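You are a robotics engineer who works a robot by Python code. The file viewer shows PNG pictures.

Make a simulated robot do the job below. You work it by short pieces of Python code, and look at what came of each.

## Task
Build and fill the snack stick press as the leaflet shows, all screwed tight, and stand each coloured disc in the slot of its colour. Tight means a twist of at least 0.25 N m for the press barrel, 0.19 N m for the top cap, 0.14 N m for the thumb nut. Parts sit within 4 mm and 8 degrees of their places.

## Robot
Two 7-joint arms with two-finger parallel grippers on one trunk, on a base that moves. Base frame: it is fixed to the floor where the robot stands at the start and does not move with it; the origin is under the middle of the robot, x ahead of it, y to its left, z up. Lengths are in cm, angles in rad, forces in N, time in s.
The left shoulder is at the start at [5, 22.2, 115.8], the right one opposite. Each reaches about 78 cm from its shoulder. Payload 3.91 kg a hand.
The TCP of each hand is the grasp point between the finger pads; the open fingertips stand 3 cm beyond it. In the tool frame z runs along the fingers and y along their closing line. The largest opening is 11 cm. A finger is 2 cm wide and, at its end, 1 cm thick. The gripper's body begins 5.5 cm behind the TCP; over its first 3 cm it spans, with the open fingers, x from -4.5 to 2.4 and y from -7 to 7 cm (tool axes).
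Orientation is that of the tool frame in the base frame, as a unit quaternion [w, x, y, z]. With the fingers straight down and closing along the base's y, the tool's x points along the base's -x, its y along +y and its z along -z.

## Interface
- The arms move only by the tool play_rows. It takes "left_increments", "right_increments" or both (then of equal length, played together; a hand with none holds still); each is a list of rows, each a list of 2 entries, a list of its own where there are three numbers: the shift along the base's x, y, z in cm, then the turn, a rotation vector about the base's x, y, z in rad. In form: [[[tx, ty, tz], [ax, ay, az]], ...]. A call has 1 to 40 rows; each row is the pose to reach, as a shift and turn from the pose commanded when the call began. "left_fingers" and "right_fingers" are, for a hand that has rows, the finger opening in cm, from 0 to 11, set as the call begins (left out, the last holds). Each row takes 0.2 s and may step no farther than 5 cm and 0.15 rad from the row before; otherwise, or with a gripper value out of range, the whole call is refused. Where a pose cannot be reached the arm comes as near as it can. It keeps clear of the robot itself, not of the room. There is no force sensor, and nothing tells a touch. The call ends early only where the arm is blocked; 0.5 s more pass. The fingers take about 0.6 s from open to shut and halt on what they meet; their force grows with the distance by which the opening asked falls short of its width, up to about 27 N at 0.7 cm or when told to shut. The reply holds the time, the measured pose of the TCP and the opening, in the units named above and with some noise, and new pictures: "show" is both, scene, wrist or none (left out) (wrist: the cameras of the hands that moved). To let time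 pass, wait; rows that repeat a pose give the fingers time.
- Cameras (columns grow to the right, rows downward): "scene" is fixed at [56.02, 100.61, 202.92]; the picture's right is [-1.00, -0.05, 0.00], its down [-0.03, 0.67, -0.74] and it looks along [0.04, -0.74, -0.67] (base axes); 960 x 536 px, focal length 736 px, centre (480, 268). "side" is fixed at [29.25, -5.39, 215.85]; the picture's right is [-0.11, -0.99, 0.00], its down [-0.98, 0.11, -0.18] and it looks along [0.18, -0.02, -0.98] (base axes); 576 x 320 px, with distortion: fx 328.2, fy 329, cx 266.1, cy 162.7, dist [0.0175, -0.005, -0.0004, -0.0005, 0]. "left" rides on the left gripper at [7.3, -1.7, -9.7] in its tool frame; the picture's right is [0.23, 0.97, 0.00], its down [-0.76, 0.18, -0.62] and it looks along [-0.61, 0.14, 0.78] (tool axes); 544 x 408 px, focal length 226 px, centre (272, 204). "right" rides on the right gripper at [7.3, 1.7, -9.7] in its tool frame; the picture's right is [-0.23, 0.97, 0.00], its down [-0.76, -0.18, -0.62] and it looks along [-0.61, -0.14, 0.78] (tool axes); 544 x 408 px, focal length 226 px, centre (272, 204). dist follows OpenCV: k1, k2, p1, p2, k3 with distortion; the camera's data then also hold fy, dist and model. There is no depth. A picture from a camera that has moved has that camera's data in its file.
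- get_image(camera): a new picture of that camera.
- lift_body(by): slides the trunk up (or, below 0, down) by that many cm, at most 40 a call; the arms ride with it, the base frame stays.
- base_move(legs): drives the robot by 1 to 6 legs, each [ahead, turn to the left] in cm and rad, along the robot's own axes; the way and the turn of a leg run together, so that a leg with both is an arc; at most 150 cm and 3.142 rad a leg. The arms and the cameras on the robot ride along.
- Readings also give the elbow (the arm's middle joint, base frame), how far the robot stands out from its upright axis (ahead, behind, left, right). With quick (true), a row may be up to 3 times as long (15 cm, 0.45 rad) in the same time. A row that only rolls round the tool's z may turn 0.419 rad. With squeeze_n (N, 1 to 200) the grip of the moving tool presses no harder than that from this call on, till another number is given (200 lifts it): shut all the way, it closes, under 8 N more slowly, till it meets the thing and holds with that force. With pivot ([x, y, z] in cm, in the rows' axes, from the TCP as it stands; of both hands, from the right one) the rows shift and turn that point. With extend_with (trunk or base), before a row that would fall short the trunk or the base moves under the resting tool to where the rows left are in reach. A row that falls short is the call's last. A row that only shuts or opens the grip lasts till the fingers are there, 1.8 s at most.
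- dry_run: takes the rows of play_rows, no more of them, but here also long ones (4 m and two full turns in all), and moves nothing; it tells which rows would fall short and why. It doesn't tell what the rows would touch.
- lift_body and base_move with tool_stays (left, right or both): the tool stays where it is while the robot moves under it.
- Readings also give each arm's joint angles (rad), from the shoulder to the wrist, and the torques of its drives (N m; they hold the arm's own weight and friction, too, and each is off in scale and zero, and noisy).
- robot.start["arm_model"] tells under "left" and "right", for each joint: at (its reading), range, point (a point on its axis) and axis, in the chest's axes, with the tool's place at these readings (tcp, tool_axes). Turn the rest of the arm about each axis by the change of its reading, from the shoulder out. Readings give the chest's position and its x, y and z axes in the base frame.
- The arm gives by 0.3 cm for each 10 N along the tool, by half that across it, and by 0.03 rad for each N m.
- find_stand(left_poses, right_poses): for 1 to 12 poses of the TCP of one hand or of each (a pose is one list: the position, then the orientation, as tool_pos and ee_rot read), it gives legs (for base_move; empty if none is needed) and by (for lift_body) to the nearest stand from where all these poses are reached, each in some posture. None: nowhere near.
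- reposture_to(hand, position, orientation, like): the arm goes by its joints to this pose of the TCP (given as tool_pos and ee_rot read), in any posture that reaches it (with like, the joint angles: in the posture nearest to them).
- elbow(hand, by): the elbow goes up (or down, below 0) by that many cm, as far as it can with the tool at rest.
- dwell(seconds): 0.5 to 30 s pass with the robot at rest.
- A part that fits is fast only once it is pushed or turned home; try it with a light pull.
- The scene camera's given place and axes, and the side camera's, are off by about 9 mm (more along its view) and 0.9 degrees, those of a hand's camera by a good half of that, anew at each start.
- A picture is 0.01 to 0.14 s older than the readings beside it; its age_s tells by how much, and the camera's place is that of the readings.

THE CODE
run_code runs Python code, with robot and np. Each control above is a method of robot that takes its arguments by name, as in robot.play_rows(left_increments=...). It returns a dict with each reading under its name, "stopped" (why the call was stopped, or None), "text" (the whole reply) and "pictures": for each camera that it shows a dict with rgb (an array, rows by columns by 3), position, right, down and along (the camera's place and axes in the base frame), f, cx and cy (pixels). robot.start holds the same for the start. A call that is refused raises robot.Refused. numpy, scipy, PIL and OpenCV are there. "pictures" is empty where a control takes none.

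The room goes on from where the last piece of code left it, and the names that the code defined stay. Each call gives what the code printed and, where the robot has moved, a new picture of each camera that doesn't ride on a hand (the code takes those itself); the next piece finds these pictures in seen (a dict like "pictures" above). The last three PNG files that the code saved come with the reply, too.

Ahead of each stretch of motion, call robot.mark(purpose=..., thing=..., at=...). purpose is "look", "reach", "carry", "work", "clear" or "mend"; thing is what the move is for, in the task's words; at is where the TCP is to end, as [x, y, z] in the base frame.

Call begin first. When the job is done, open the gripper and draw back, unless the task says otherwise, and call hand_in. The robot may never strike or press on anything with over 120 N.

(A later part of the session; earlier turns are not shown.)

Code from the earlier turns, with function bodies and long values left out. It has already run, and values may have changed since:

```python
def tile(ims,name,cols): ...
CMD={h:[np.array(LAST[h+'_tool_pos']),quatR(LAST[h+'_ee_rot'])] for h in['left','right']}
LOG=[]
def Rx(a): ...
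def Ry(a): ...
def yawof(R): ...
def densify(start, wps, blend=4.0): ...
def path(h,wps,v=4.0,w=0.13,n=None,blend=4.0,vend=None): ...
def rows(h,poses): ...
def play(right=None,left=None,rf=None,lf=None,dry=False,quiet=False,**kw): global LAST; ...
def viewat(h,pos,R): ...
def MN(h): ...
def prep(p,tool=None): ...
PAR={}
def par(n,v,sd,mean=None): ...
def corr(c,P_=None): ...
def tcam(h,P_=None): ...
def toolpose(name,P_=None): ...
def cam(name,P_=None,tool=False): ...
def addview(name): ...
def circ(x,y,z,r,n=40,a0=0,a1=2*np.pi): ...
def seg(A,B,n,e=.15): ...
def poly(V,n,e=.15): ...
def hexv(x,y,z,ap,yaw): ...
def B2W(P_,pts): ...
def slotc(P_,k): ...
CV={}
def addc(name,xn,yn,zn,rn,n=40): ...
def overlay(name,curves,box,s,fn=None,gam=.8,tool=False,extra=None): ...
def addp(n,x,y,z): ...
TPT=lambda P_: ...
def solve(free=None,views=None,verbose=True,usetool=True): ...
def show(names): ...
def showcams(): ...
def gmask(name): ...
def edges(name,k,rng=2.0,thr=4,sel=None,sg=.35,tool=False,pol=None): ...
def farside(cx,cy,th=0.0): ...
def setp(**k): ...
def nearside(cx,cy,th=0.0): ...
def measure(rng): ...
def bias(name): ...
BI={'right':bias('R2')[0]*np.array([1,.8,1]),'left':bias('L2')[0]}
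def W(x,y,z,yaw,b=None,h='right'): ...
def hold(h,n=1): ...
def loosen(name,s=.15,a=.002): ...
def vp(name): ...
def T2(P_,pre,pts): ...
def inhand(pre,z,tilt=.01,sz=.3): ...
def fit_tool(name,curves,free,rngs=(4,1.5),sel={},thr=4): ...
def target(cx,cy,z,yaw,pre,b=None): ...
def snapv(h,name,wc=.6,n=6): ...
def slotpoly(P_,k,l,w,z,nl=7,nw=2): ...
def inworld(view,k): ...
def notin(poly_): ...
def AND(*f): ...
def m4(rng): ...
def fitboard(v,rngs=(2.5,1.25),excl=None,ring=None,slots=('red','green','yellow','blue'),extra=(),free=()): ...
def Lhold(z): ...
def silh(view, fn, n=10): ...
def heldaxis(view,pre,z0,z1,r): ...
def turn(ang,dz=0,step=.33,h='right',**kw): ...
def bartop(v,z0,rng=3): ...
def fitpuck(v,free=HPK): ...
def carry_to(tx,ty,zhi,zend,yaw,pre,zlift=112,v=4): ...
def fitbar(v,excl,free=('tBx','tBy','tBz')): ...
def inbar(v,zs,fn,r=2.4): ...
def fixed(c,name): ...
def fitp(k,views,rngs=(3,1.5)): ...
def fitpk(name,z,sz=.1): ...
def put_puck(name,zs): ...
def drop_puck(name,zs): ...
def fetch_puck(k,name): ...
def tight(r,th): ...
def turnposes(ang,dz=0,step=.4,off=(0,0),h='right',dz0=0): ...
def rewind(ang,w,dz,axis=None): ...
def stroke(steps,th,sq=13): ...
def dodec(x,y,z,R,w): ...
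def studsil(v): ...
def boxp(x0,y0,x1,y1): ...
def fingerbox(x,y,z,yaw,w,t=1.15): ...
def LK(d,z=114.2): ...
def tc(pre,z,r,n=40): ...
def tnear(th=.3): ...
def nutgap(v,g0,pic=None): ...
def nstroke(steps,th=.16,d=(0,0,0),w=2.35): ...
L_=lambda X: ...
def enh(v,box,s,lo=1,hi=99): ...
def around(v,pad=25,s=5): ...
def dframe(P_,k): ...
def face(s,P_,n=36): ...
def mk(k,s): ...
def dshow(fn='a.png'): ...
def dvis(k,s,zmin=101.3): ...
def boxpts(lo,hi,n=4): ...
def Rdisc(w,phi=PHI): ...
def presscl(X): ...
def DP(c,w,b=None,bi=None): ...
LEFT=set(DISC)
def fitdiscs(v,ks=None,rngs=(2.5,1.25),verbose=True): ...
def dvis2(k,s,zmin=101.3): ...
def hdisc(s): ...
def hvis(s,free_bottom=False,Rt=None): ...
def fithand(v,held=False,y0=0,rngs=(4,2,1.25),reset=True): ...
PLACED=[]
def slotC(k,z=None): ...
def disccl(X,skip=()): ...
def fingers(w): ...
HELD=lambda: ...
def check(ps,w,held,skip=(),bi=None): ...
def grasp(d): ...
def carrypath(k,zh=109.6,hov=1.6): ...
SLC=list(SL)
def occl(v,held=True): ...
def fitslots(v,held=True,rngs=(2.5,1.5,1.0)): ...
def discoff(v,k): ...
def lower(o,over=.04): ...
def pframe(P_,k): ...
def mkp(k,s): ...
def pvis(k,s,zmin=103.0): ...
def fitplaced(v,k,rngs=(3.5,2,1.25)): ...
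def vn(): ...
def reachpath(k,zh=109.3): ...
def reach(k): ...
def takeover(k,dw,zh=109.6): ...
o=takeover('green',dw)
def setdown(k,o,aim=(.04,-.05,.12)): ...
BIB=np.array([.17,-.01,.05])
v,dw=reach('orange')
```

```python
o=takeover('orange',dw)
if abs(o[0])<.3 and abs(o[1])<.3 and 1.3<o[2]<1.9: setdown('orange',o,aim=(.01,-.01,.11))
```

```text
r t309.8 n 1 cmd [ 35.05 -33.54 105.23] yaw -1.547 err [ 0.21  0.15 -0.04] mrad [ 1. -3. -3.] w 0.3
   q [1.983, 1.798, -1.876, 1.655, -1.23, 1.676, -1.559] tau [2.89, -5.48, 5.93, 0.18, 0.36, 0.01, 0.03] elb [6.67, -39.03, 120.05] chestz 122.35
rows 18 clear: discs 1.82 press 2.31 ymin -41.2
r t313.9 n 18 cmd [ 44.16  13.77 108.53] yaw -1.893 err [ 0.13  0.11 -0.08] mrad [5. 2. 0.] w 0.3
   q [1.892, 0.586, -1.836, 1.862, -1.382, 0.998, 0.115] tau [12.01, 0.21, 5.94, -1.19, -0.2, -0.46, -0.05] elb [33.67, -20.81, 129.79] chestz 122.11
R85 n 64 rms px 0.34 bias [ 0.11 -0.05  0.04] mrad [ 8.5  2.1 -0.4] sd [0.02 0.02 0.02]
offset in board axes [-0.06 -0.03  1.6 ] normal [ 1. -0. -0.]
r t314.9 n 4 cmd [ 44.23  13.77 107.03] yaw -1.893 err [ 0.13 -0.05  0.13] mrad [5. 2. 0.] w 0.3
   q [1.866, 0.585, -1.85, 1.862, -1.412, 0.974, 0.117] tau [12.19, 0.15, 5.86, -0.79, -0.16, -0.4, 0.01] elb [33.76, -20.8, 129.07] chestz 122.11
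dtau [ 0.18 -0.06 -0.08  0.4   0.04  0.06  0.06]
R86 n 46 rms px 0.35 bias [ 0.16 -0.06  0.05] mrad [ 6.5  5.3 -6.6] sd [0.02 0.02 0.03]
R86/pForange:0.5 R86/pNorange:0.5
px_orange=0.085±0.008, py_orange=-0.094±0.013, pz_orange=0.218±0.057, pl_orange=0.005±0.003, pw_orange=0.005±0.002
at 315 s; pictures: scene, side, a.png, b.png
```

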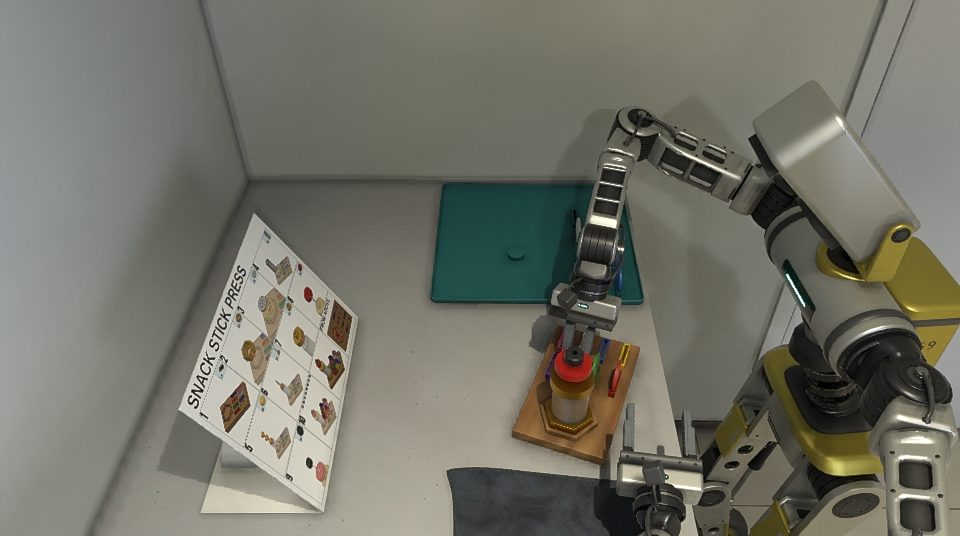

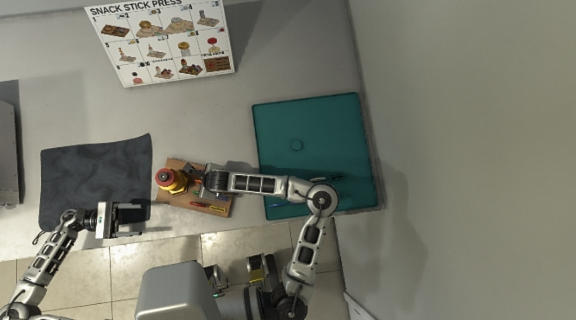

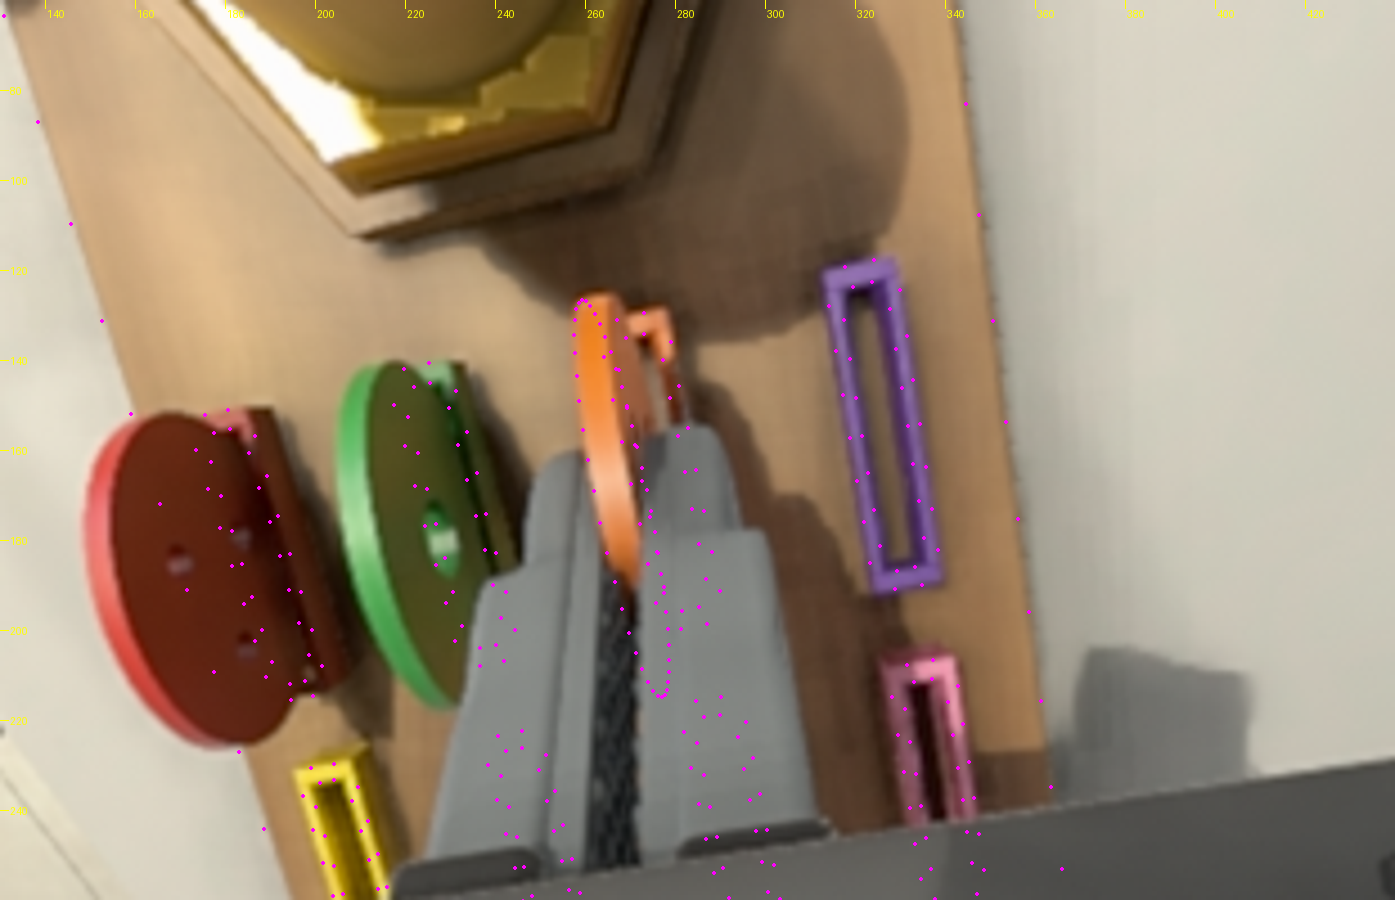

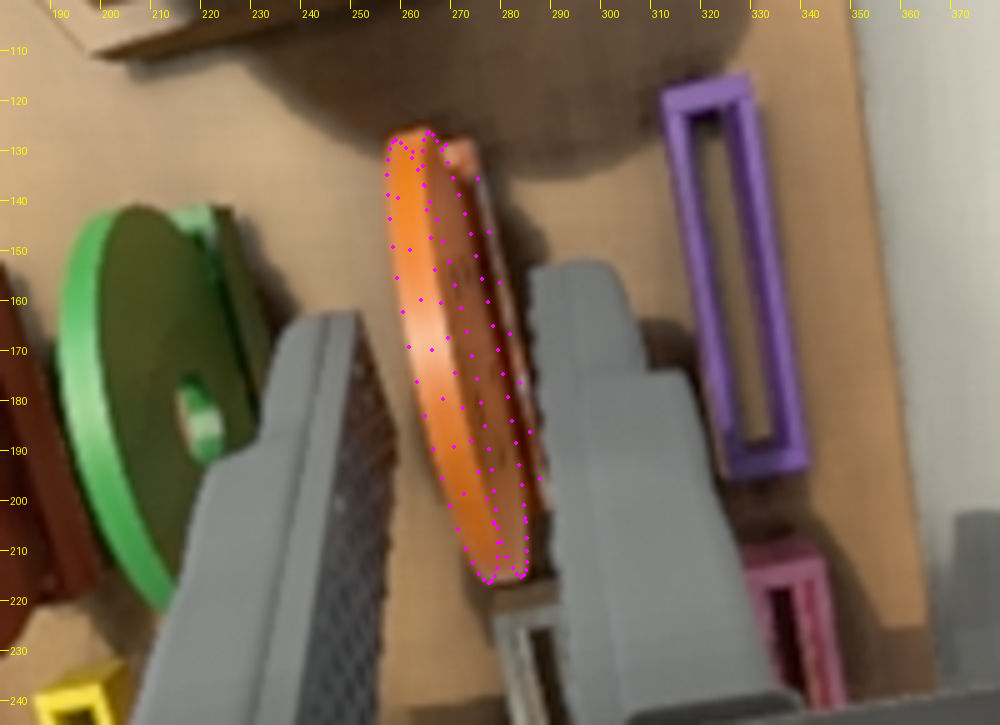

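```python
BIB=np.array([.15,-.03,.05]); BIT=np.array([.13,.12,.05])
v,dw=reach('purple')
```

```text
rows 14 clear: discs 0.71 press 3.74 ymin -26.4
r t318.7 n 14 cmd [ 34.64 -18.63 105.21] yaw -1.547 err [0.08 0.18 0.06] mrad [-0. -1. -4.] w 2.01
   q [1.861, 1.705, -1.815, 2.103, -1.215, 1.424, -1.084] tau [3.82, -2.3, 5.36, 0.31, 0.14, -0.3, 0.03] elb [9.15, -39.26, 121.16] chestz 122.06
n 49 rms 0.46
Dx=0.057±0.025, Dy=-0.067±0.009, Dz=3.070±0.048, Da=0.005±0.003, Dw=-0.003±0.002
R87 bias [0.21 0.06 0.11] mrad [ 1.7 -1.6 -1.9]
world fit gives [ 0.03 -0.08  3.18]
at 319 s; pictures: scene, side, a.png
```

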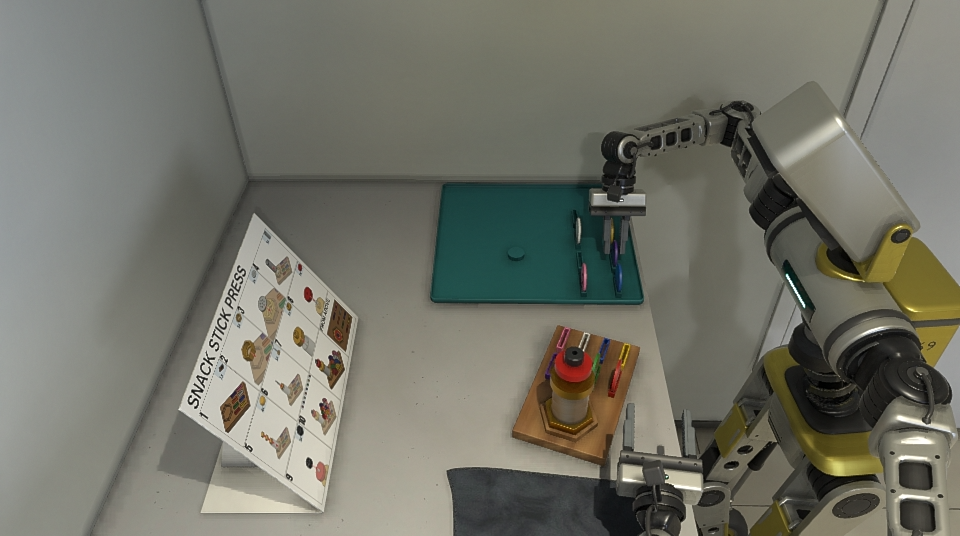

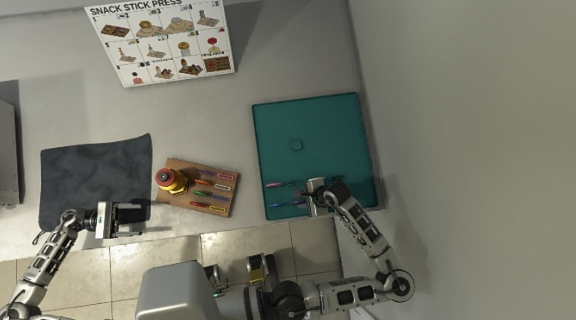

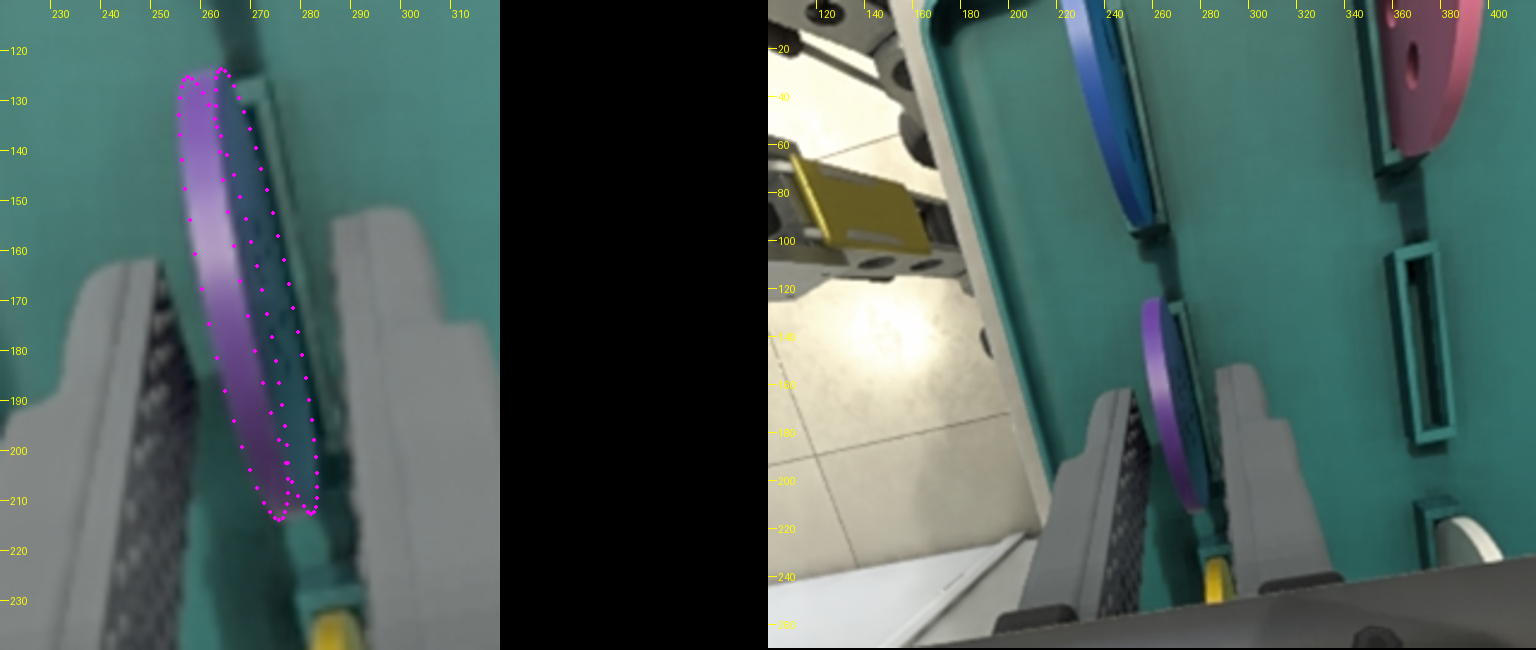

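```python
o=takeover('purple',dw)
```

```text
r t319.3 n 1 cmd [ 34.56 -18.63 105.21] yaw -1.547 err [ 0.08 -0.01 -0.02] mrad [-0. -1. -4.] w 0.33
   q [1.861, 1.709, -1.813, 2.107, -1.215, 1.424, -1.082] tau [3.9, -2.3, 5.67, 0.17, 0.2, -0.22, 0.02] elb [8.82, -38.95, 121.08] chestz 122.05
rows 14 clear: discs 1.85 press 4.08 ymin -26.2
r t322.6 n 14 cmd [ 47.76  12.48 108.55] yaw -1.893 err [0.13 0.03 0.05] mrad [-1. -3. -5.] w 0.33
   q [1.861, 0.588, -1.827, 1.731, -1.34, 1.025, -0.023] tau [12.78, -0.22, 6.16, -1.51, -0.19, -0.47, -0.05] elb [33.64, -20.93, 129.04] chestz 122.22
R88 n 36 rms px 0.40 bias [ 0.2  -0.04  0.03] mrad [ 2.1 -2.1 -2.8] sd [0.03 0.03 0.05]
offset in board axes [0.05 0.01 1.58] normal [ 1. -0.  0.]
at 323 s; pictures: scene, side, a.png
```

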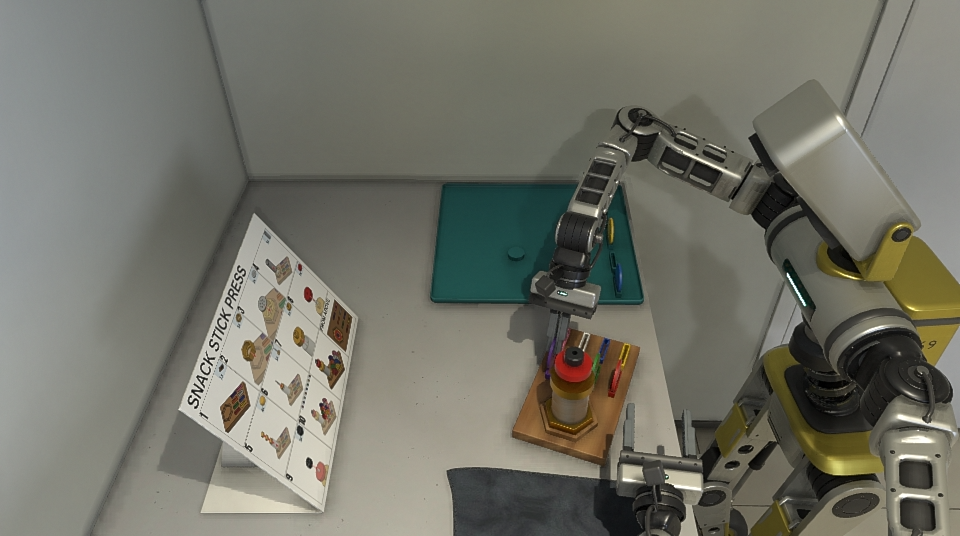

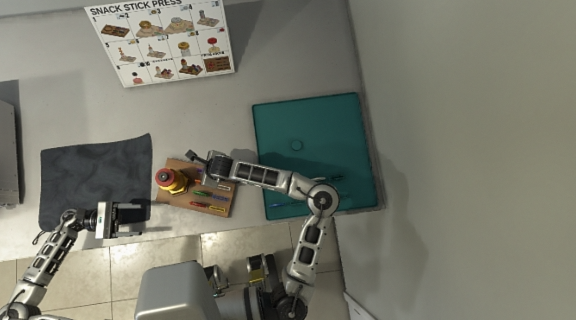

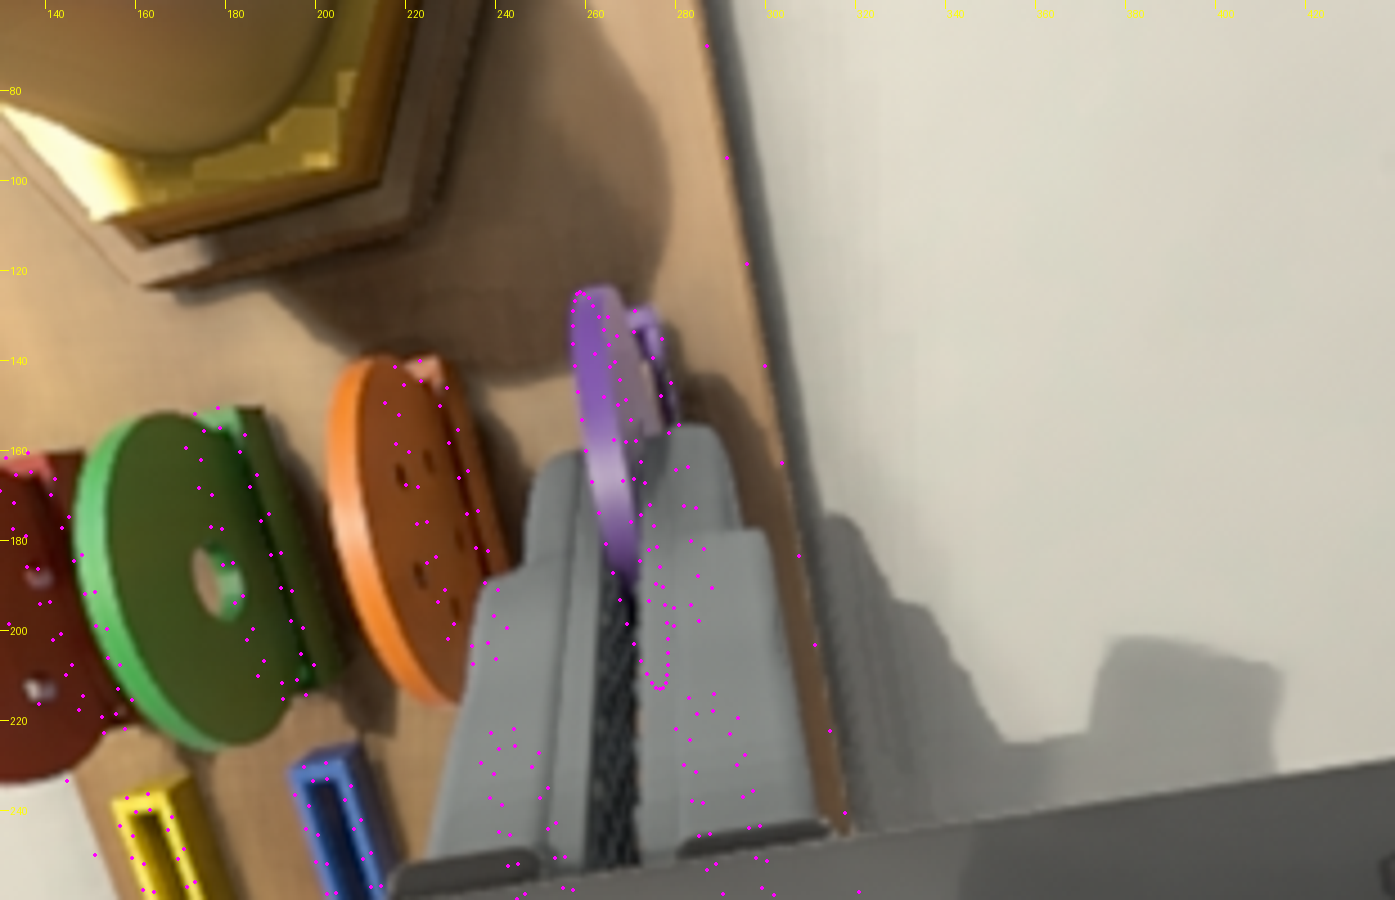

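```python
setdown('purple',o,aim=(.02,-.01,.11))
for k in('orange','green'): fitplaced('R88',k)
```

```text
r t323.6 n 4 cmd [ 47.72  12.47 107.08] yaw -1.893 err [0.22 0.08 0.15] mrad [-1. -3. -5.] w 0.33
   q [1.838, 0.59, -1.843, 1.742, -1.368, 0.998, -0.014] tau [12.79, -0.41, 5.89, -1.16, -0.24, -0.48, 0.03] elb [33.87, -21.25, 128.58] chestz 122.22
dtau [ 0.01 -0.19 -0.27  0.35 -0.05 -0.01  0.08]
R89 n 20 rms px 0.30 bias [ 0.12 -0.03  0.03] mrad [ 2.8 -2.3 -1.6] sd [0.04 0.04 0.05]
R89/pFpurple:0.5 R89/pNpurple:0.5
px_purple=-0.027±0.008, py_purple=-0.063±0.012, pz_purple=0.179±0.057, pl_purple=0.001±0.003, pw_purple=0.003±0.002
R88/pForange:0.7 R88/pNorange:0.8
px_orange=0.054±0.062, py_orange=-0.074±0.020, pz_orange=0.133±0.134, pl_orange=0.009±0.008, pw_orange=-0.005±0.007
R88/pFgreen:0.6 R88/pNgreen:1.0
px_green=0.025±0.026, py_green=-0.106±0.008, pz_green=0.099±0.042, pl_green=0.008±0.007, pw_green=0.001±0.004
at 324 s; pictures: scene, side, b.png
```

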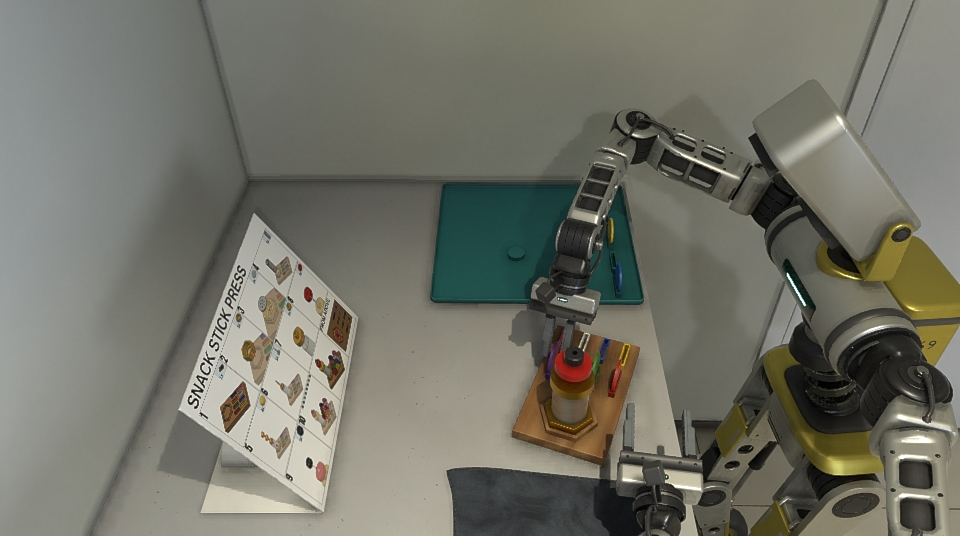

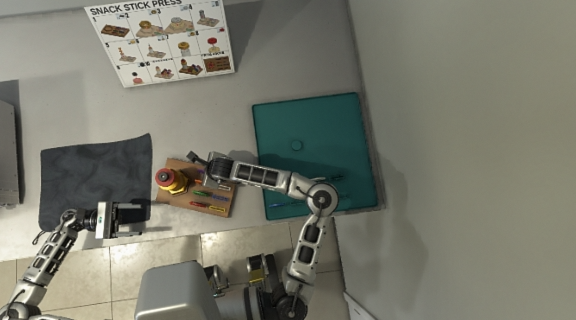

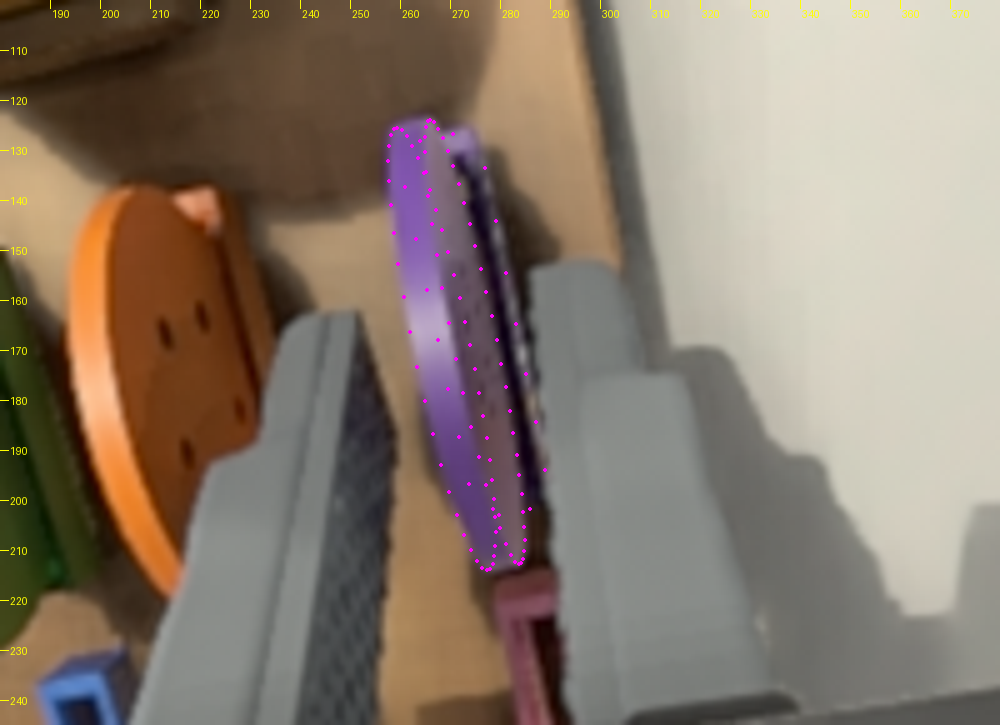

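```python
BIB=np.array([.16,-.03,.04]); BIT=np.array([.17,.09,.07])
v,dw=reach('pink')
```

```text
rows 11 clear: discs 0.74 press 4.60 ymin -18.7
r t326.8 n 11 cmd [ 41.41 -10.95 105.19] yaw -1.547 err [ 0.08  0.07 -0.06] mrad [ 0.  2. -7.] w 2.0
   q [1.778, 1.342, -1.798, 1.969, -1.21, 1.262, -0.901] tau [8.22, -1.07, 5.67, -0.01, 0.11, -0.31, 0.02] elb [19.12, -36.74, 123.58] chestz 122.26
n 49 rms 0.56
Dx=-0.007±0.027, Dy=0.007±0.009, Dz=2.984±0.049, Da=0.002±0.003, Dw=-0.010±0.002
R90 bias [0.18 0.16 0.12] mrad [-0.5  5.6 -9.6]
world fit gives [-0.08 -0.01  3.12]
at 327 s; pictures: scene, side, a.png
```

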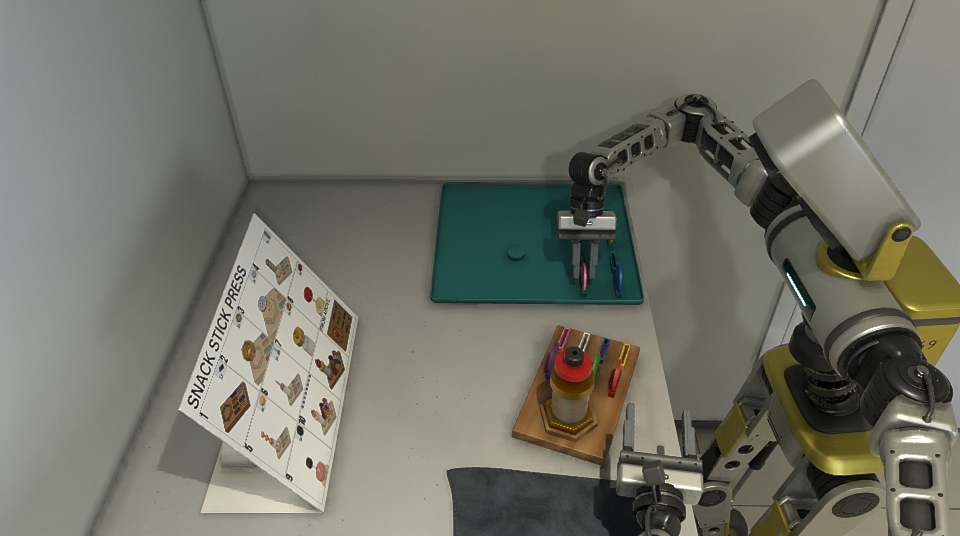

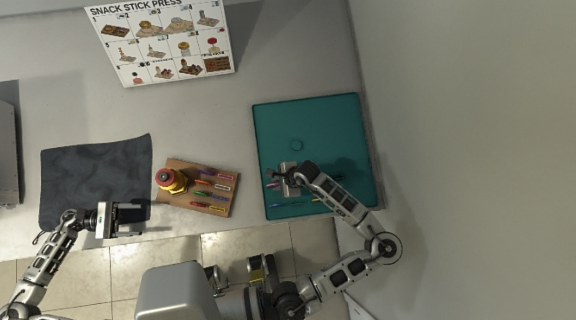

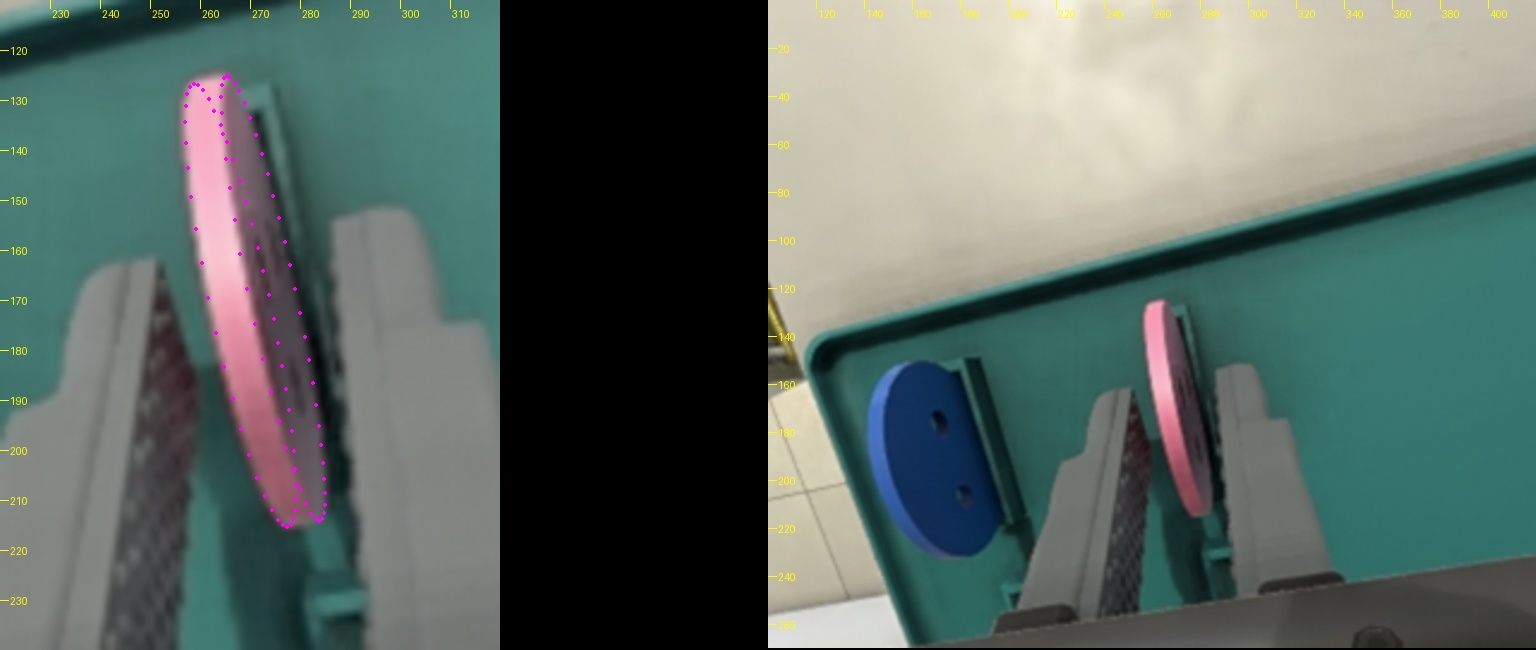

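```python
o=takeover('pink',dw,zh=107.6)
```

```text
r t327.4 n 1 cmd [ 41.41 -10.95 105.19] yaw -1.547 err [ 0.13  0.18 -0.06] mrad [ 0.  2. -7.] w 0.3
   q [1.778, 1.342, -1.796, 1.967, -1.21, 1.262, -0.902] tau [8.33, -1.23, 5.92, -0.18, 0.17, -0.27, 0.02] elb [19.21, -36.52, 123.8] chestz 122.26
rows 9 clear: discs 1.23 press 9.75 ymin -18.6
r t329.6 n 9 cmd [ 45.62   6.11 108.53] yaw -1.893 err [0.15 0.11 0.06] mrad [ 3. -5. -5.] w 0.3
   q [1.892, 0.817, -1.848, 1.913, -1.351, 1.038, -0.075] tau [11.27, -1.49, 6.25, -1.41, -0.01, -0.33, -0.04] elb [30.31, -26.89, 128.96] chestz 122.35
R91 n 110 rms px 0.39 bias [ 0.14 -0.01  0.04] mrad [ 7.6 -1.6 -2. ] sd [0.02 0.02 0.04]
offset in board axes [-0.03  0.04  1.61] normal [ 1. -0. -0.]
at 330 s; pictures: scene, side, a.png
```

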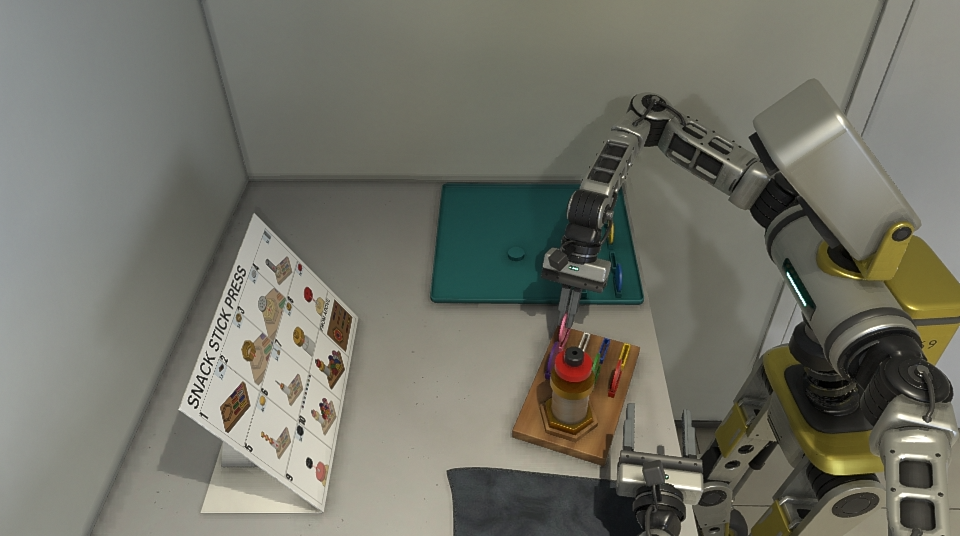

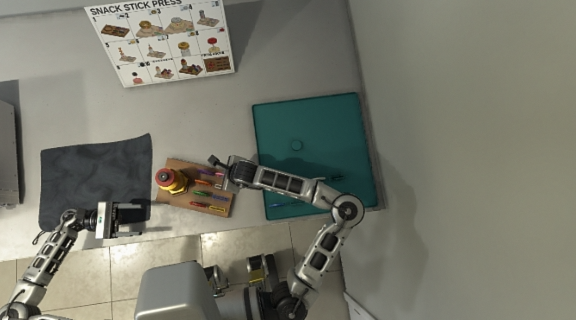

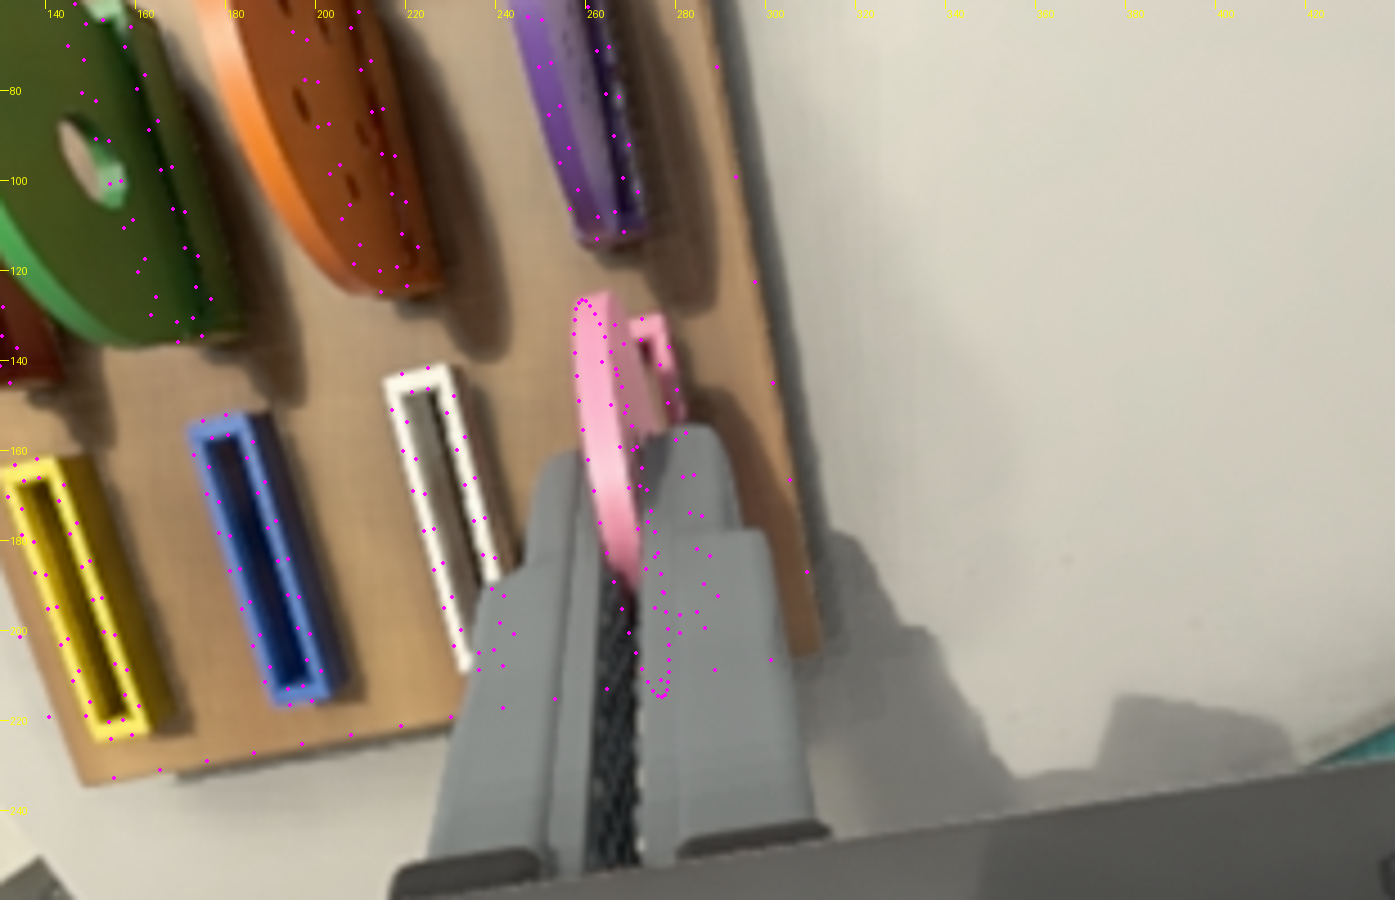

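```python
def okd(k): return abs(PAR['pl_'+k])<.05 and abs(PAR['px_'+k])<.2 and abs(PAR['py_'+k])<.25 and PAR['pz_'+k]<.35
setdown('pink',o,aim=(.0,-.01,.10))
if okd('pink'): v,dw=reach('white')
```

```text
r t330.6 n 4 cmd [ 45.63   6.05 107.02] yaw -1.893 err [0.07 0.11 0.03] mrad [ 5. -4. -4.] w 0.3
   q [1.862, 0.82, -1.862, 1.918, -1.382, 1.011, -0.073] tau [10.16, -0.62, 5.45, -0.83, -0.22, -0.44, -0.04] elb [30.19, -26.89, 127.98] chestz 122.36
dtau [-1.11  0.87 -0.8   0.58 -0.21 -0.11  0.  ]
R92 n 101 rms px 0.38 bias [ 0.15 -0.07 -0.1 ] mrad [ 5.7 -1.  -1.7] sd [0.01 0.02 0.03]
R92/pFpink:0.7 R92/pNpink:0.3
px_pink=0.059±0.009, py_pink=-0.071±0.013, pz_pink=0.014±0.057, pl_pink=-0.001±0.004, pw_pink=0.002±0.002
rows 13 clear: discs 0.74 press 10.89 ymin -33.7
r t334.2 n 13 cmd [ 41.78 -25.9  105.19] yaw -1.547 err [ 0.04 -0.18  0.17] mrad [-3. -4. -4.] w 2.01
   q [1.742, 1.55, -1.735, 1.662, -1.157, 1.485, -1.372] tau [6.09, -1.38, 5.8, 0.27, 0.26, -0.19, 0.0] elb [13.58, -38.27, 122.42] chestz 122.35
n 48 rms 0.41
Dx=0.060±0.028, Dy=0.093±0.010, Dz=3.134±0.051, Da=0.003±0.003, Dw=-0.004±0.002
R93 bias [0.08 0.03 0.15] mrad [-1.2 -2.2 -5.3]
world fit gives [0.02 0.08 3.2 ]
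at 334 s; pictures: scene, side, b.png, a.png
```

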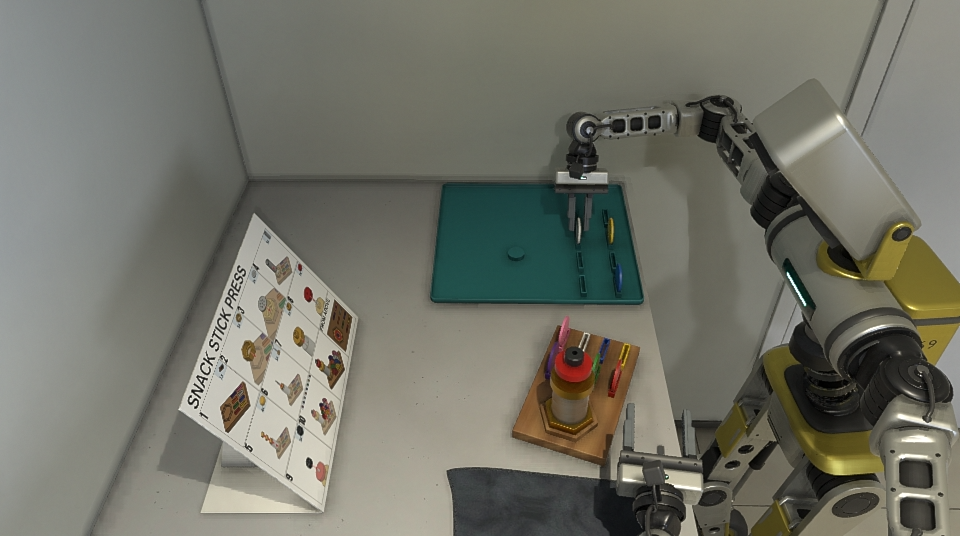

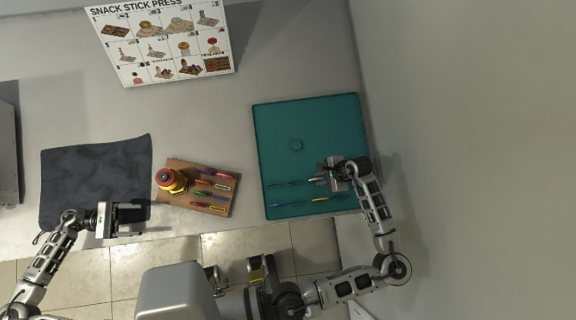

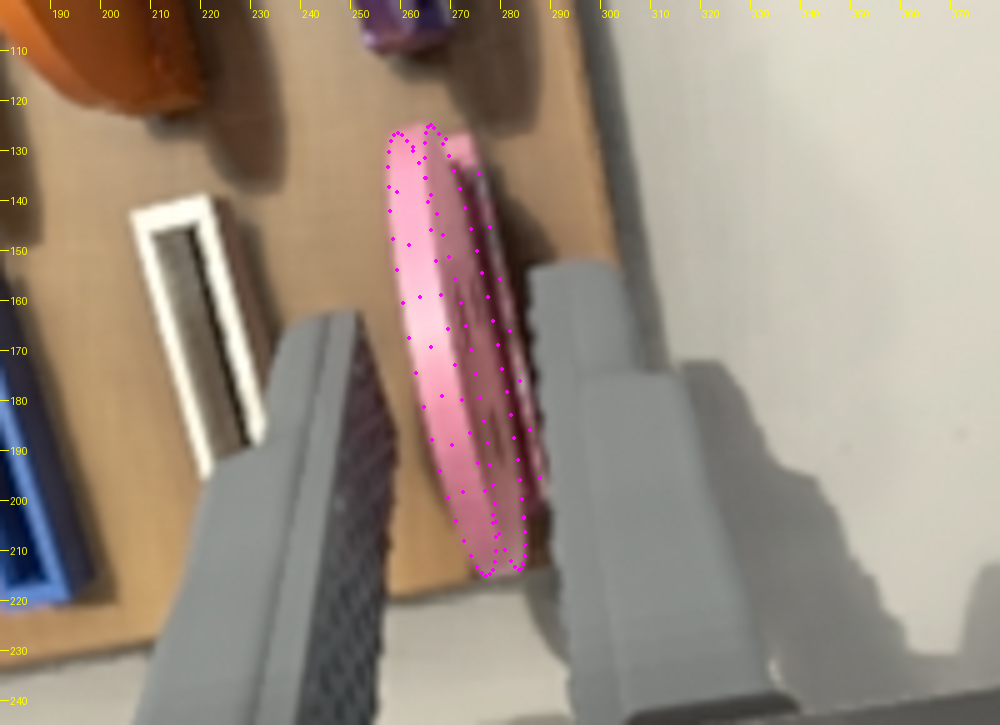

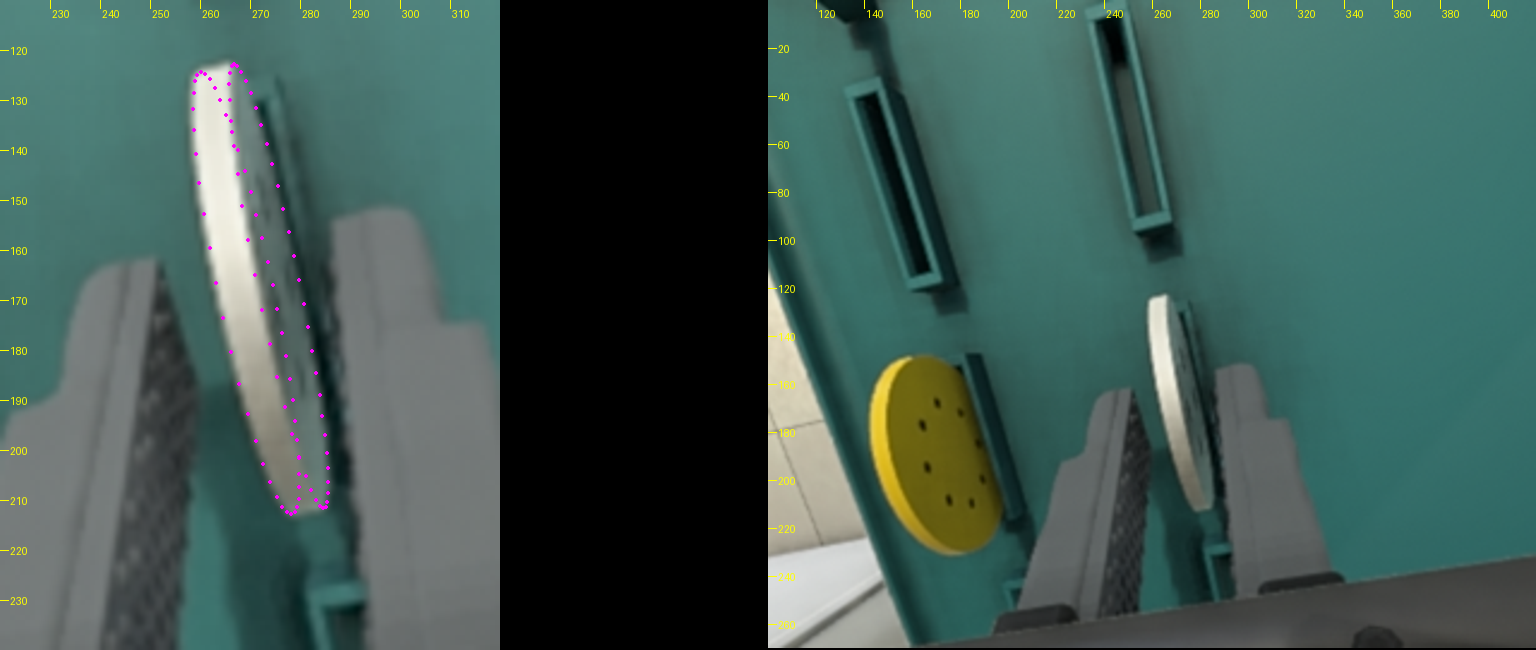

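```python
o=takeover('white',dw,zh=107.6)
```

```text
r t334.7 n 1 cmd [ 41.86 -25.9  105.19] yaw -1.547 err [ 0.1  -0.04  0.07] mrad [-3. -1. -4.] w 0.31
   q [1.742, 1.546, -1.737, 1.658, -1.157, 1.485, -1.374] tau [6.3, -2.28, 6.18, -0.06, 0.32, -0.14, 0.01] elb [13.8, -38.27, 122.51] chestz 122.35
rows 13 clear: discs 1.36 press 8.86 ymin -33.5
r t337.8 n 13 cmd [ 41.97   7.2  108.59] yaw -1.893 err [0.21 0.02 0.01] mrad [-3. -7. -3.] w 0.31
   q [1.798, 0.843, -1.709, 2.051, -1.459, 1.114, 0.079] tau [10.79, -0.99, 5.87, -1.21, -0.27, -0.48, 0.02] elb [30.55, -27.48, 126.93] chestz 122.29
R94 n 75 rms px 0.40 bias [ 0.16 -0.08 -0.06] mrad [-1.2 -1.   0.5] sd [0.02 0.02 0.03]
offset in board axes [ 0.01 -0.05  1.5 ] normal [1. 0. 0.]
at 338 s; pictures: scene, side, a.png
```

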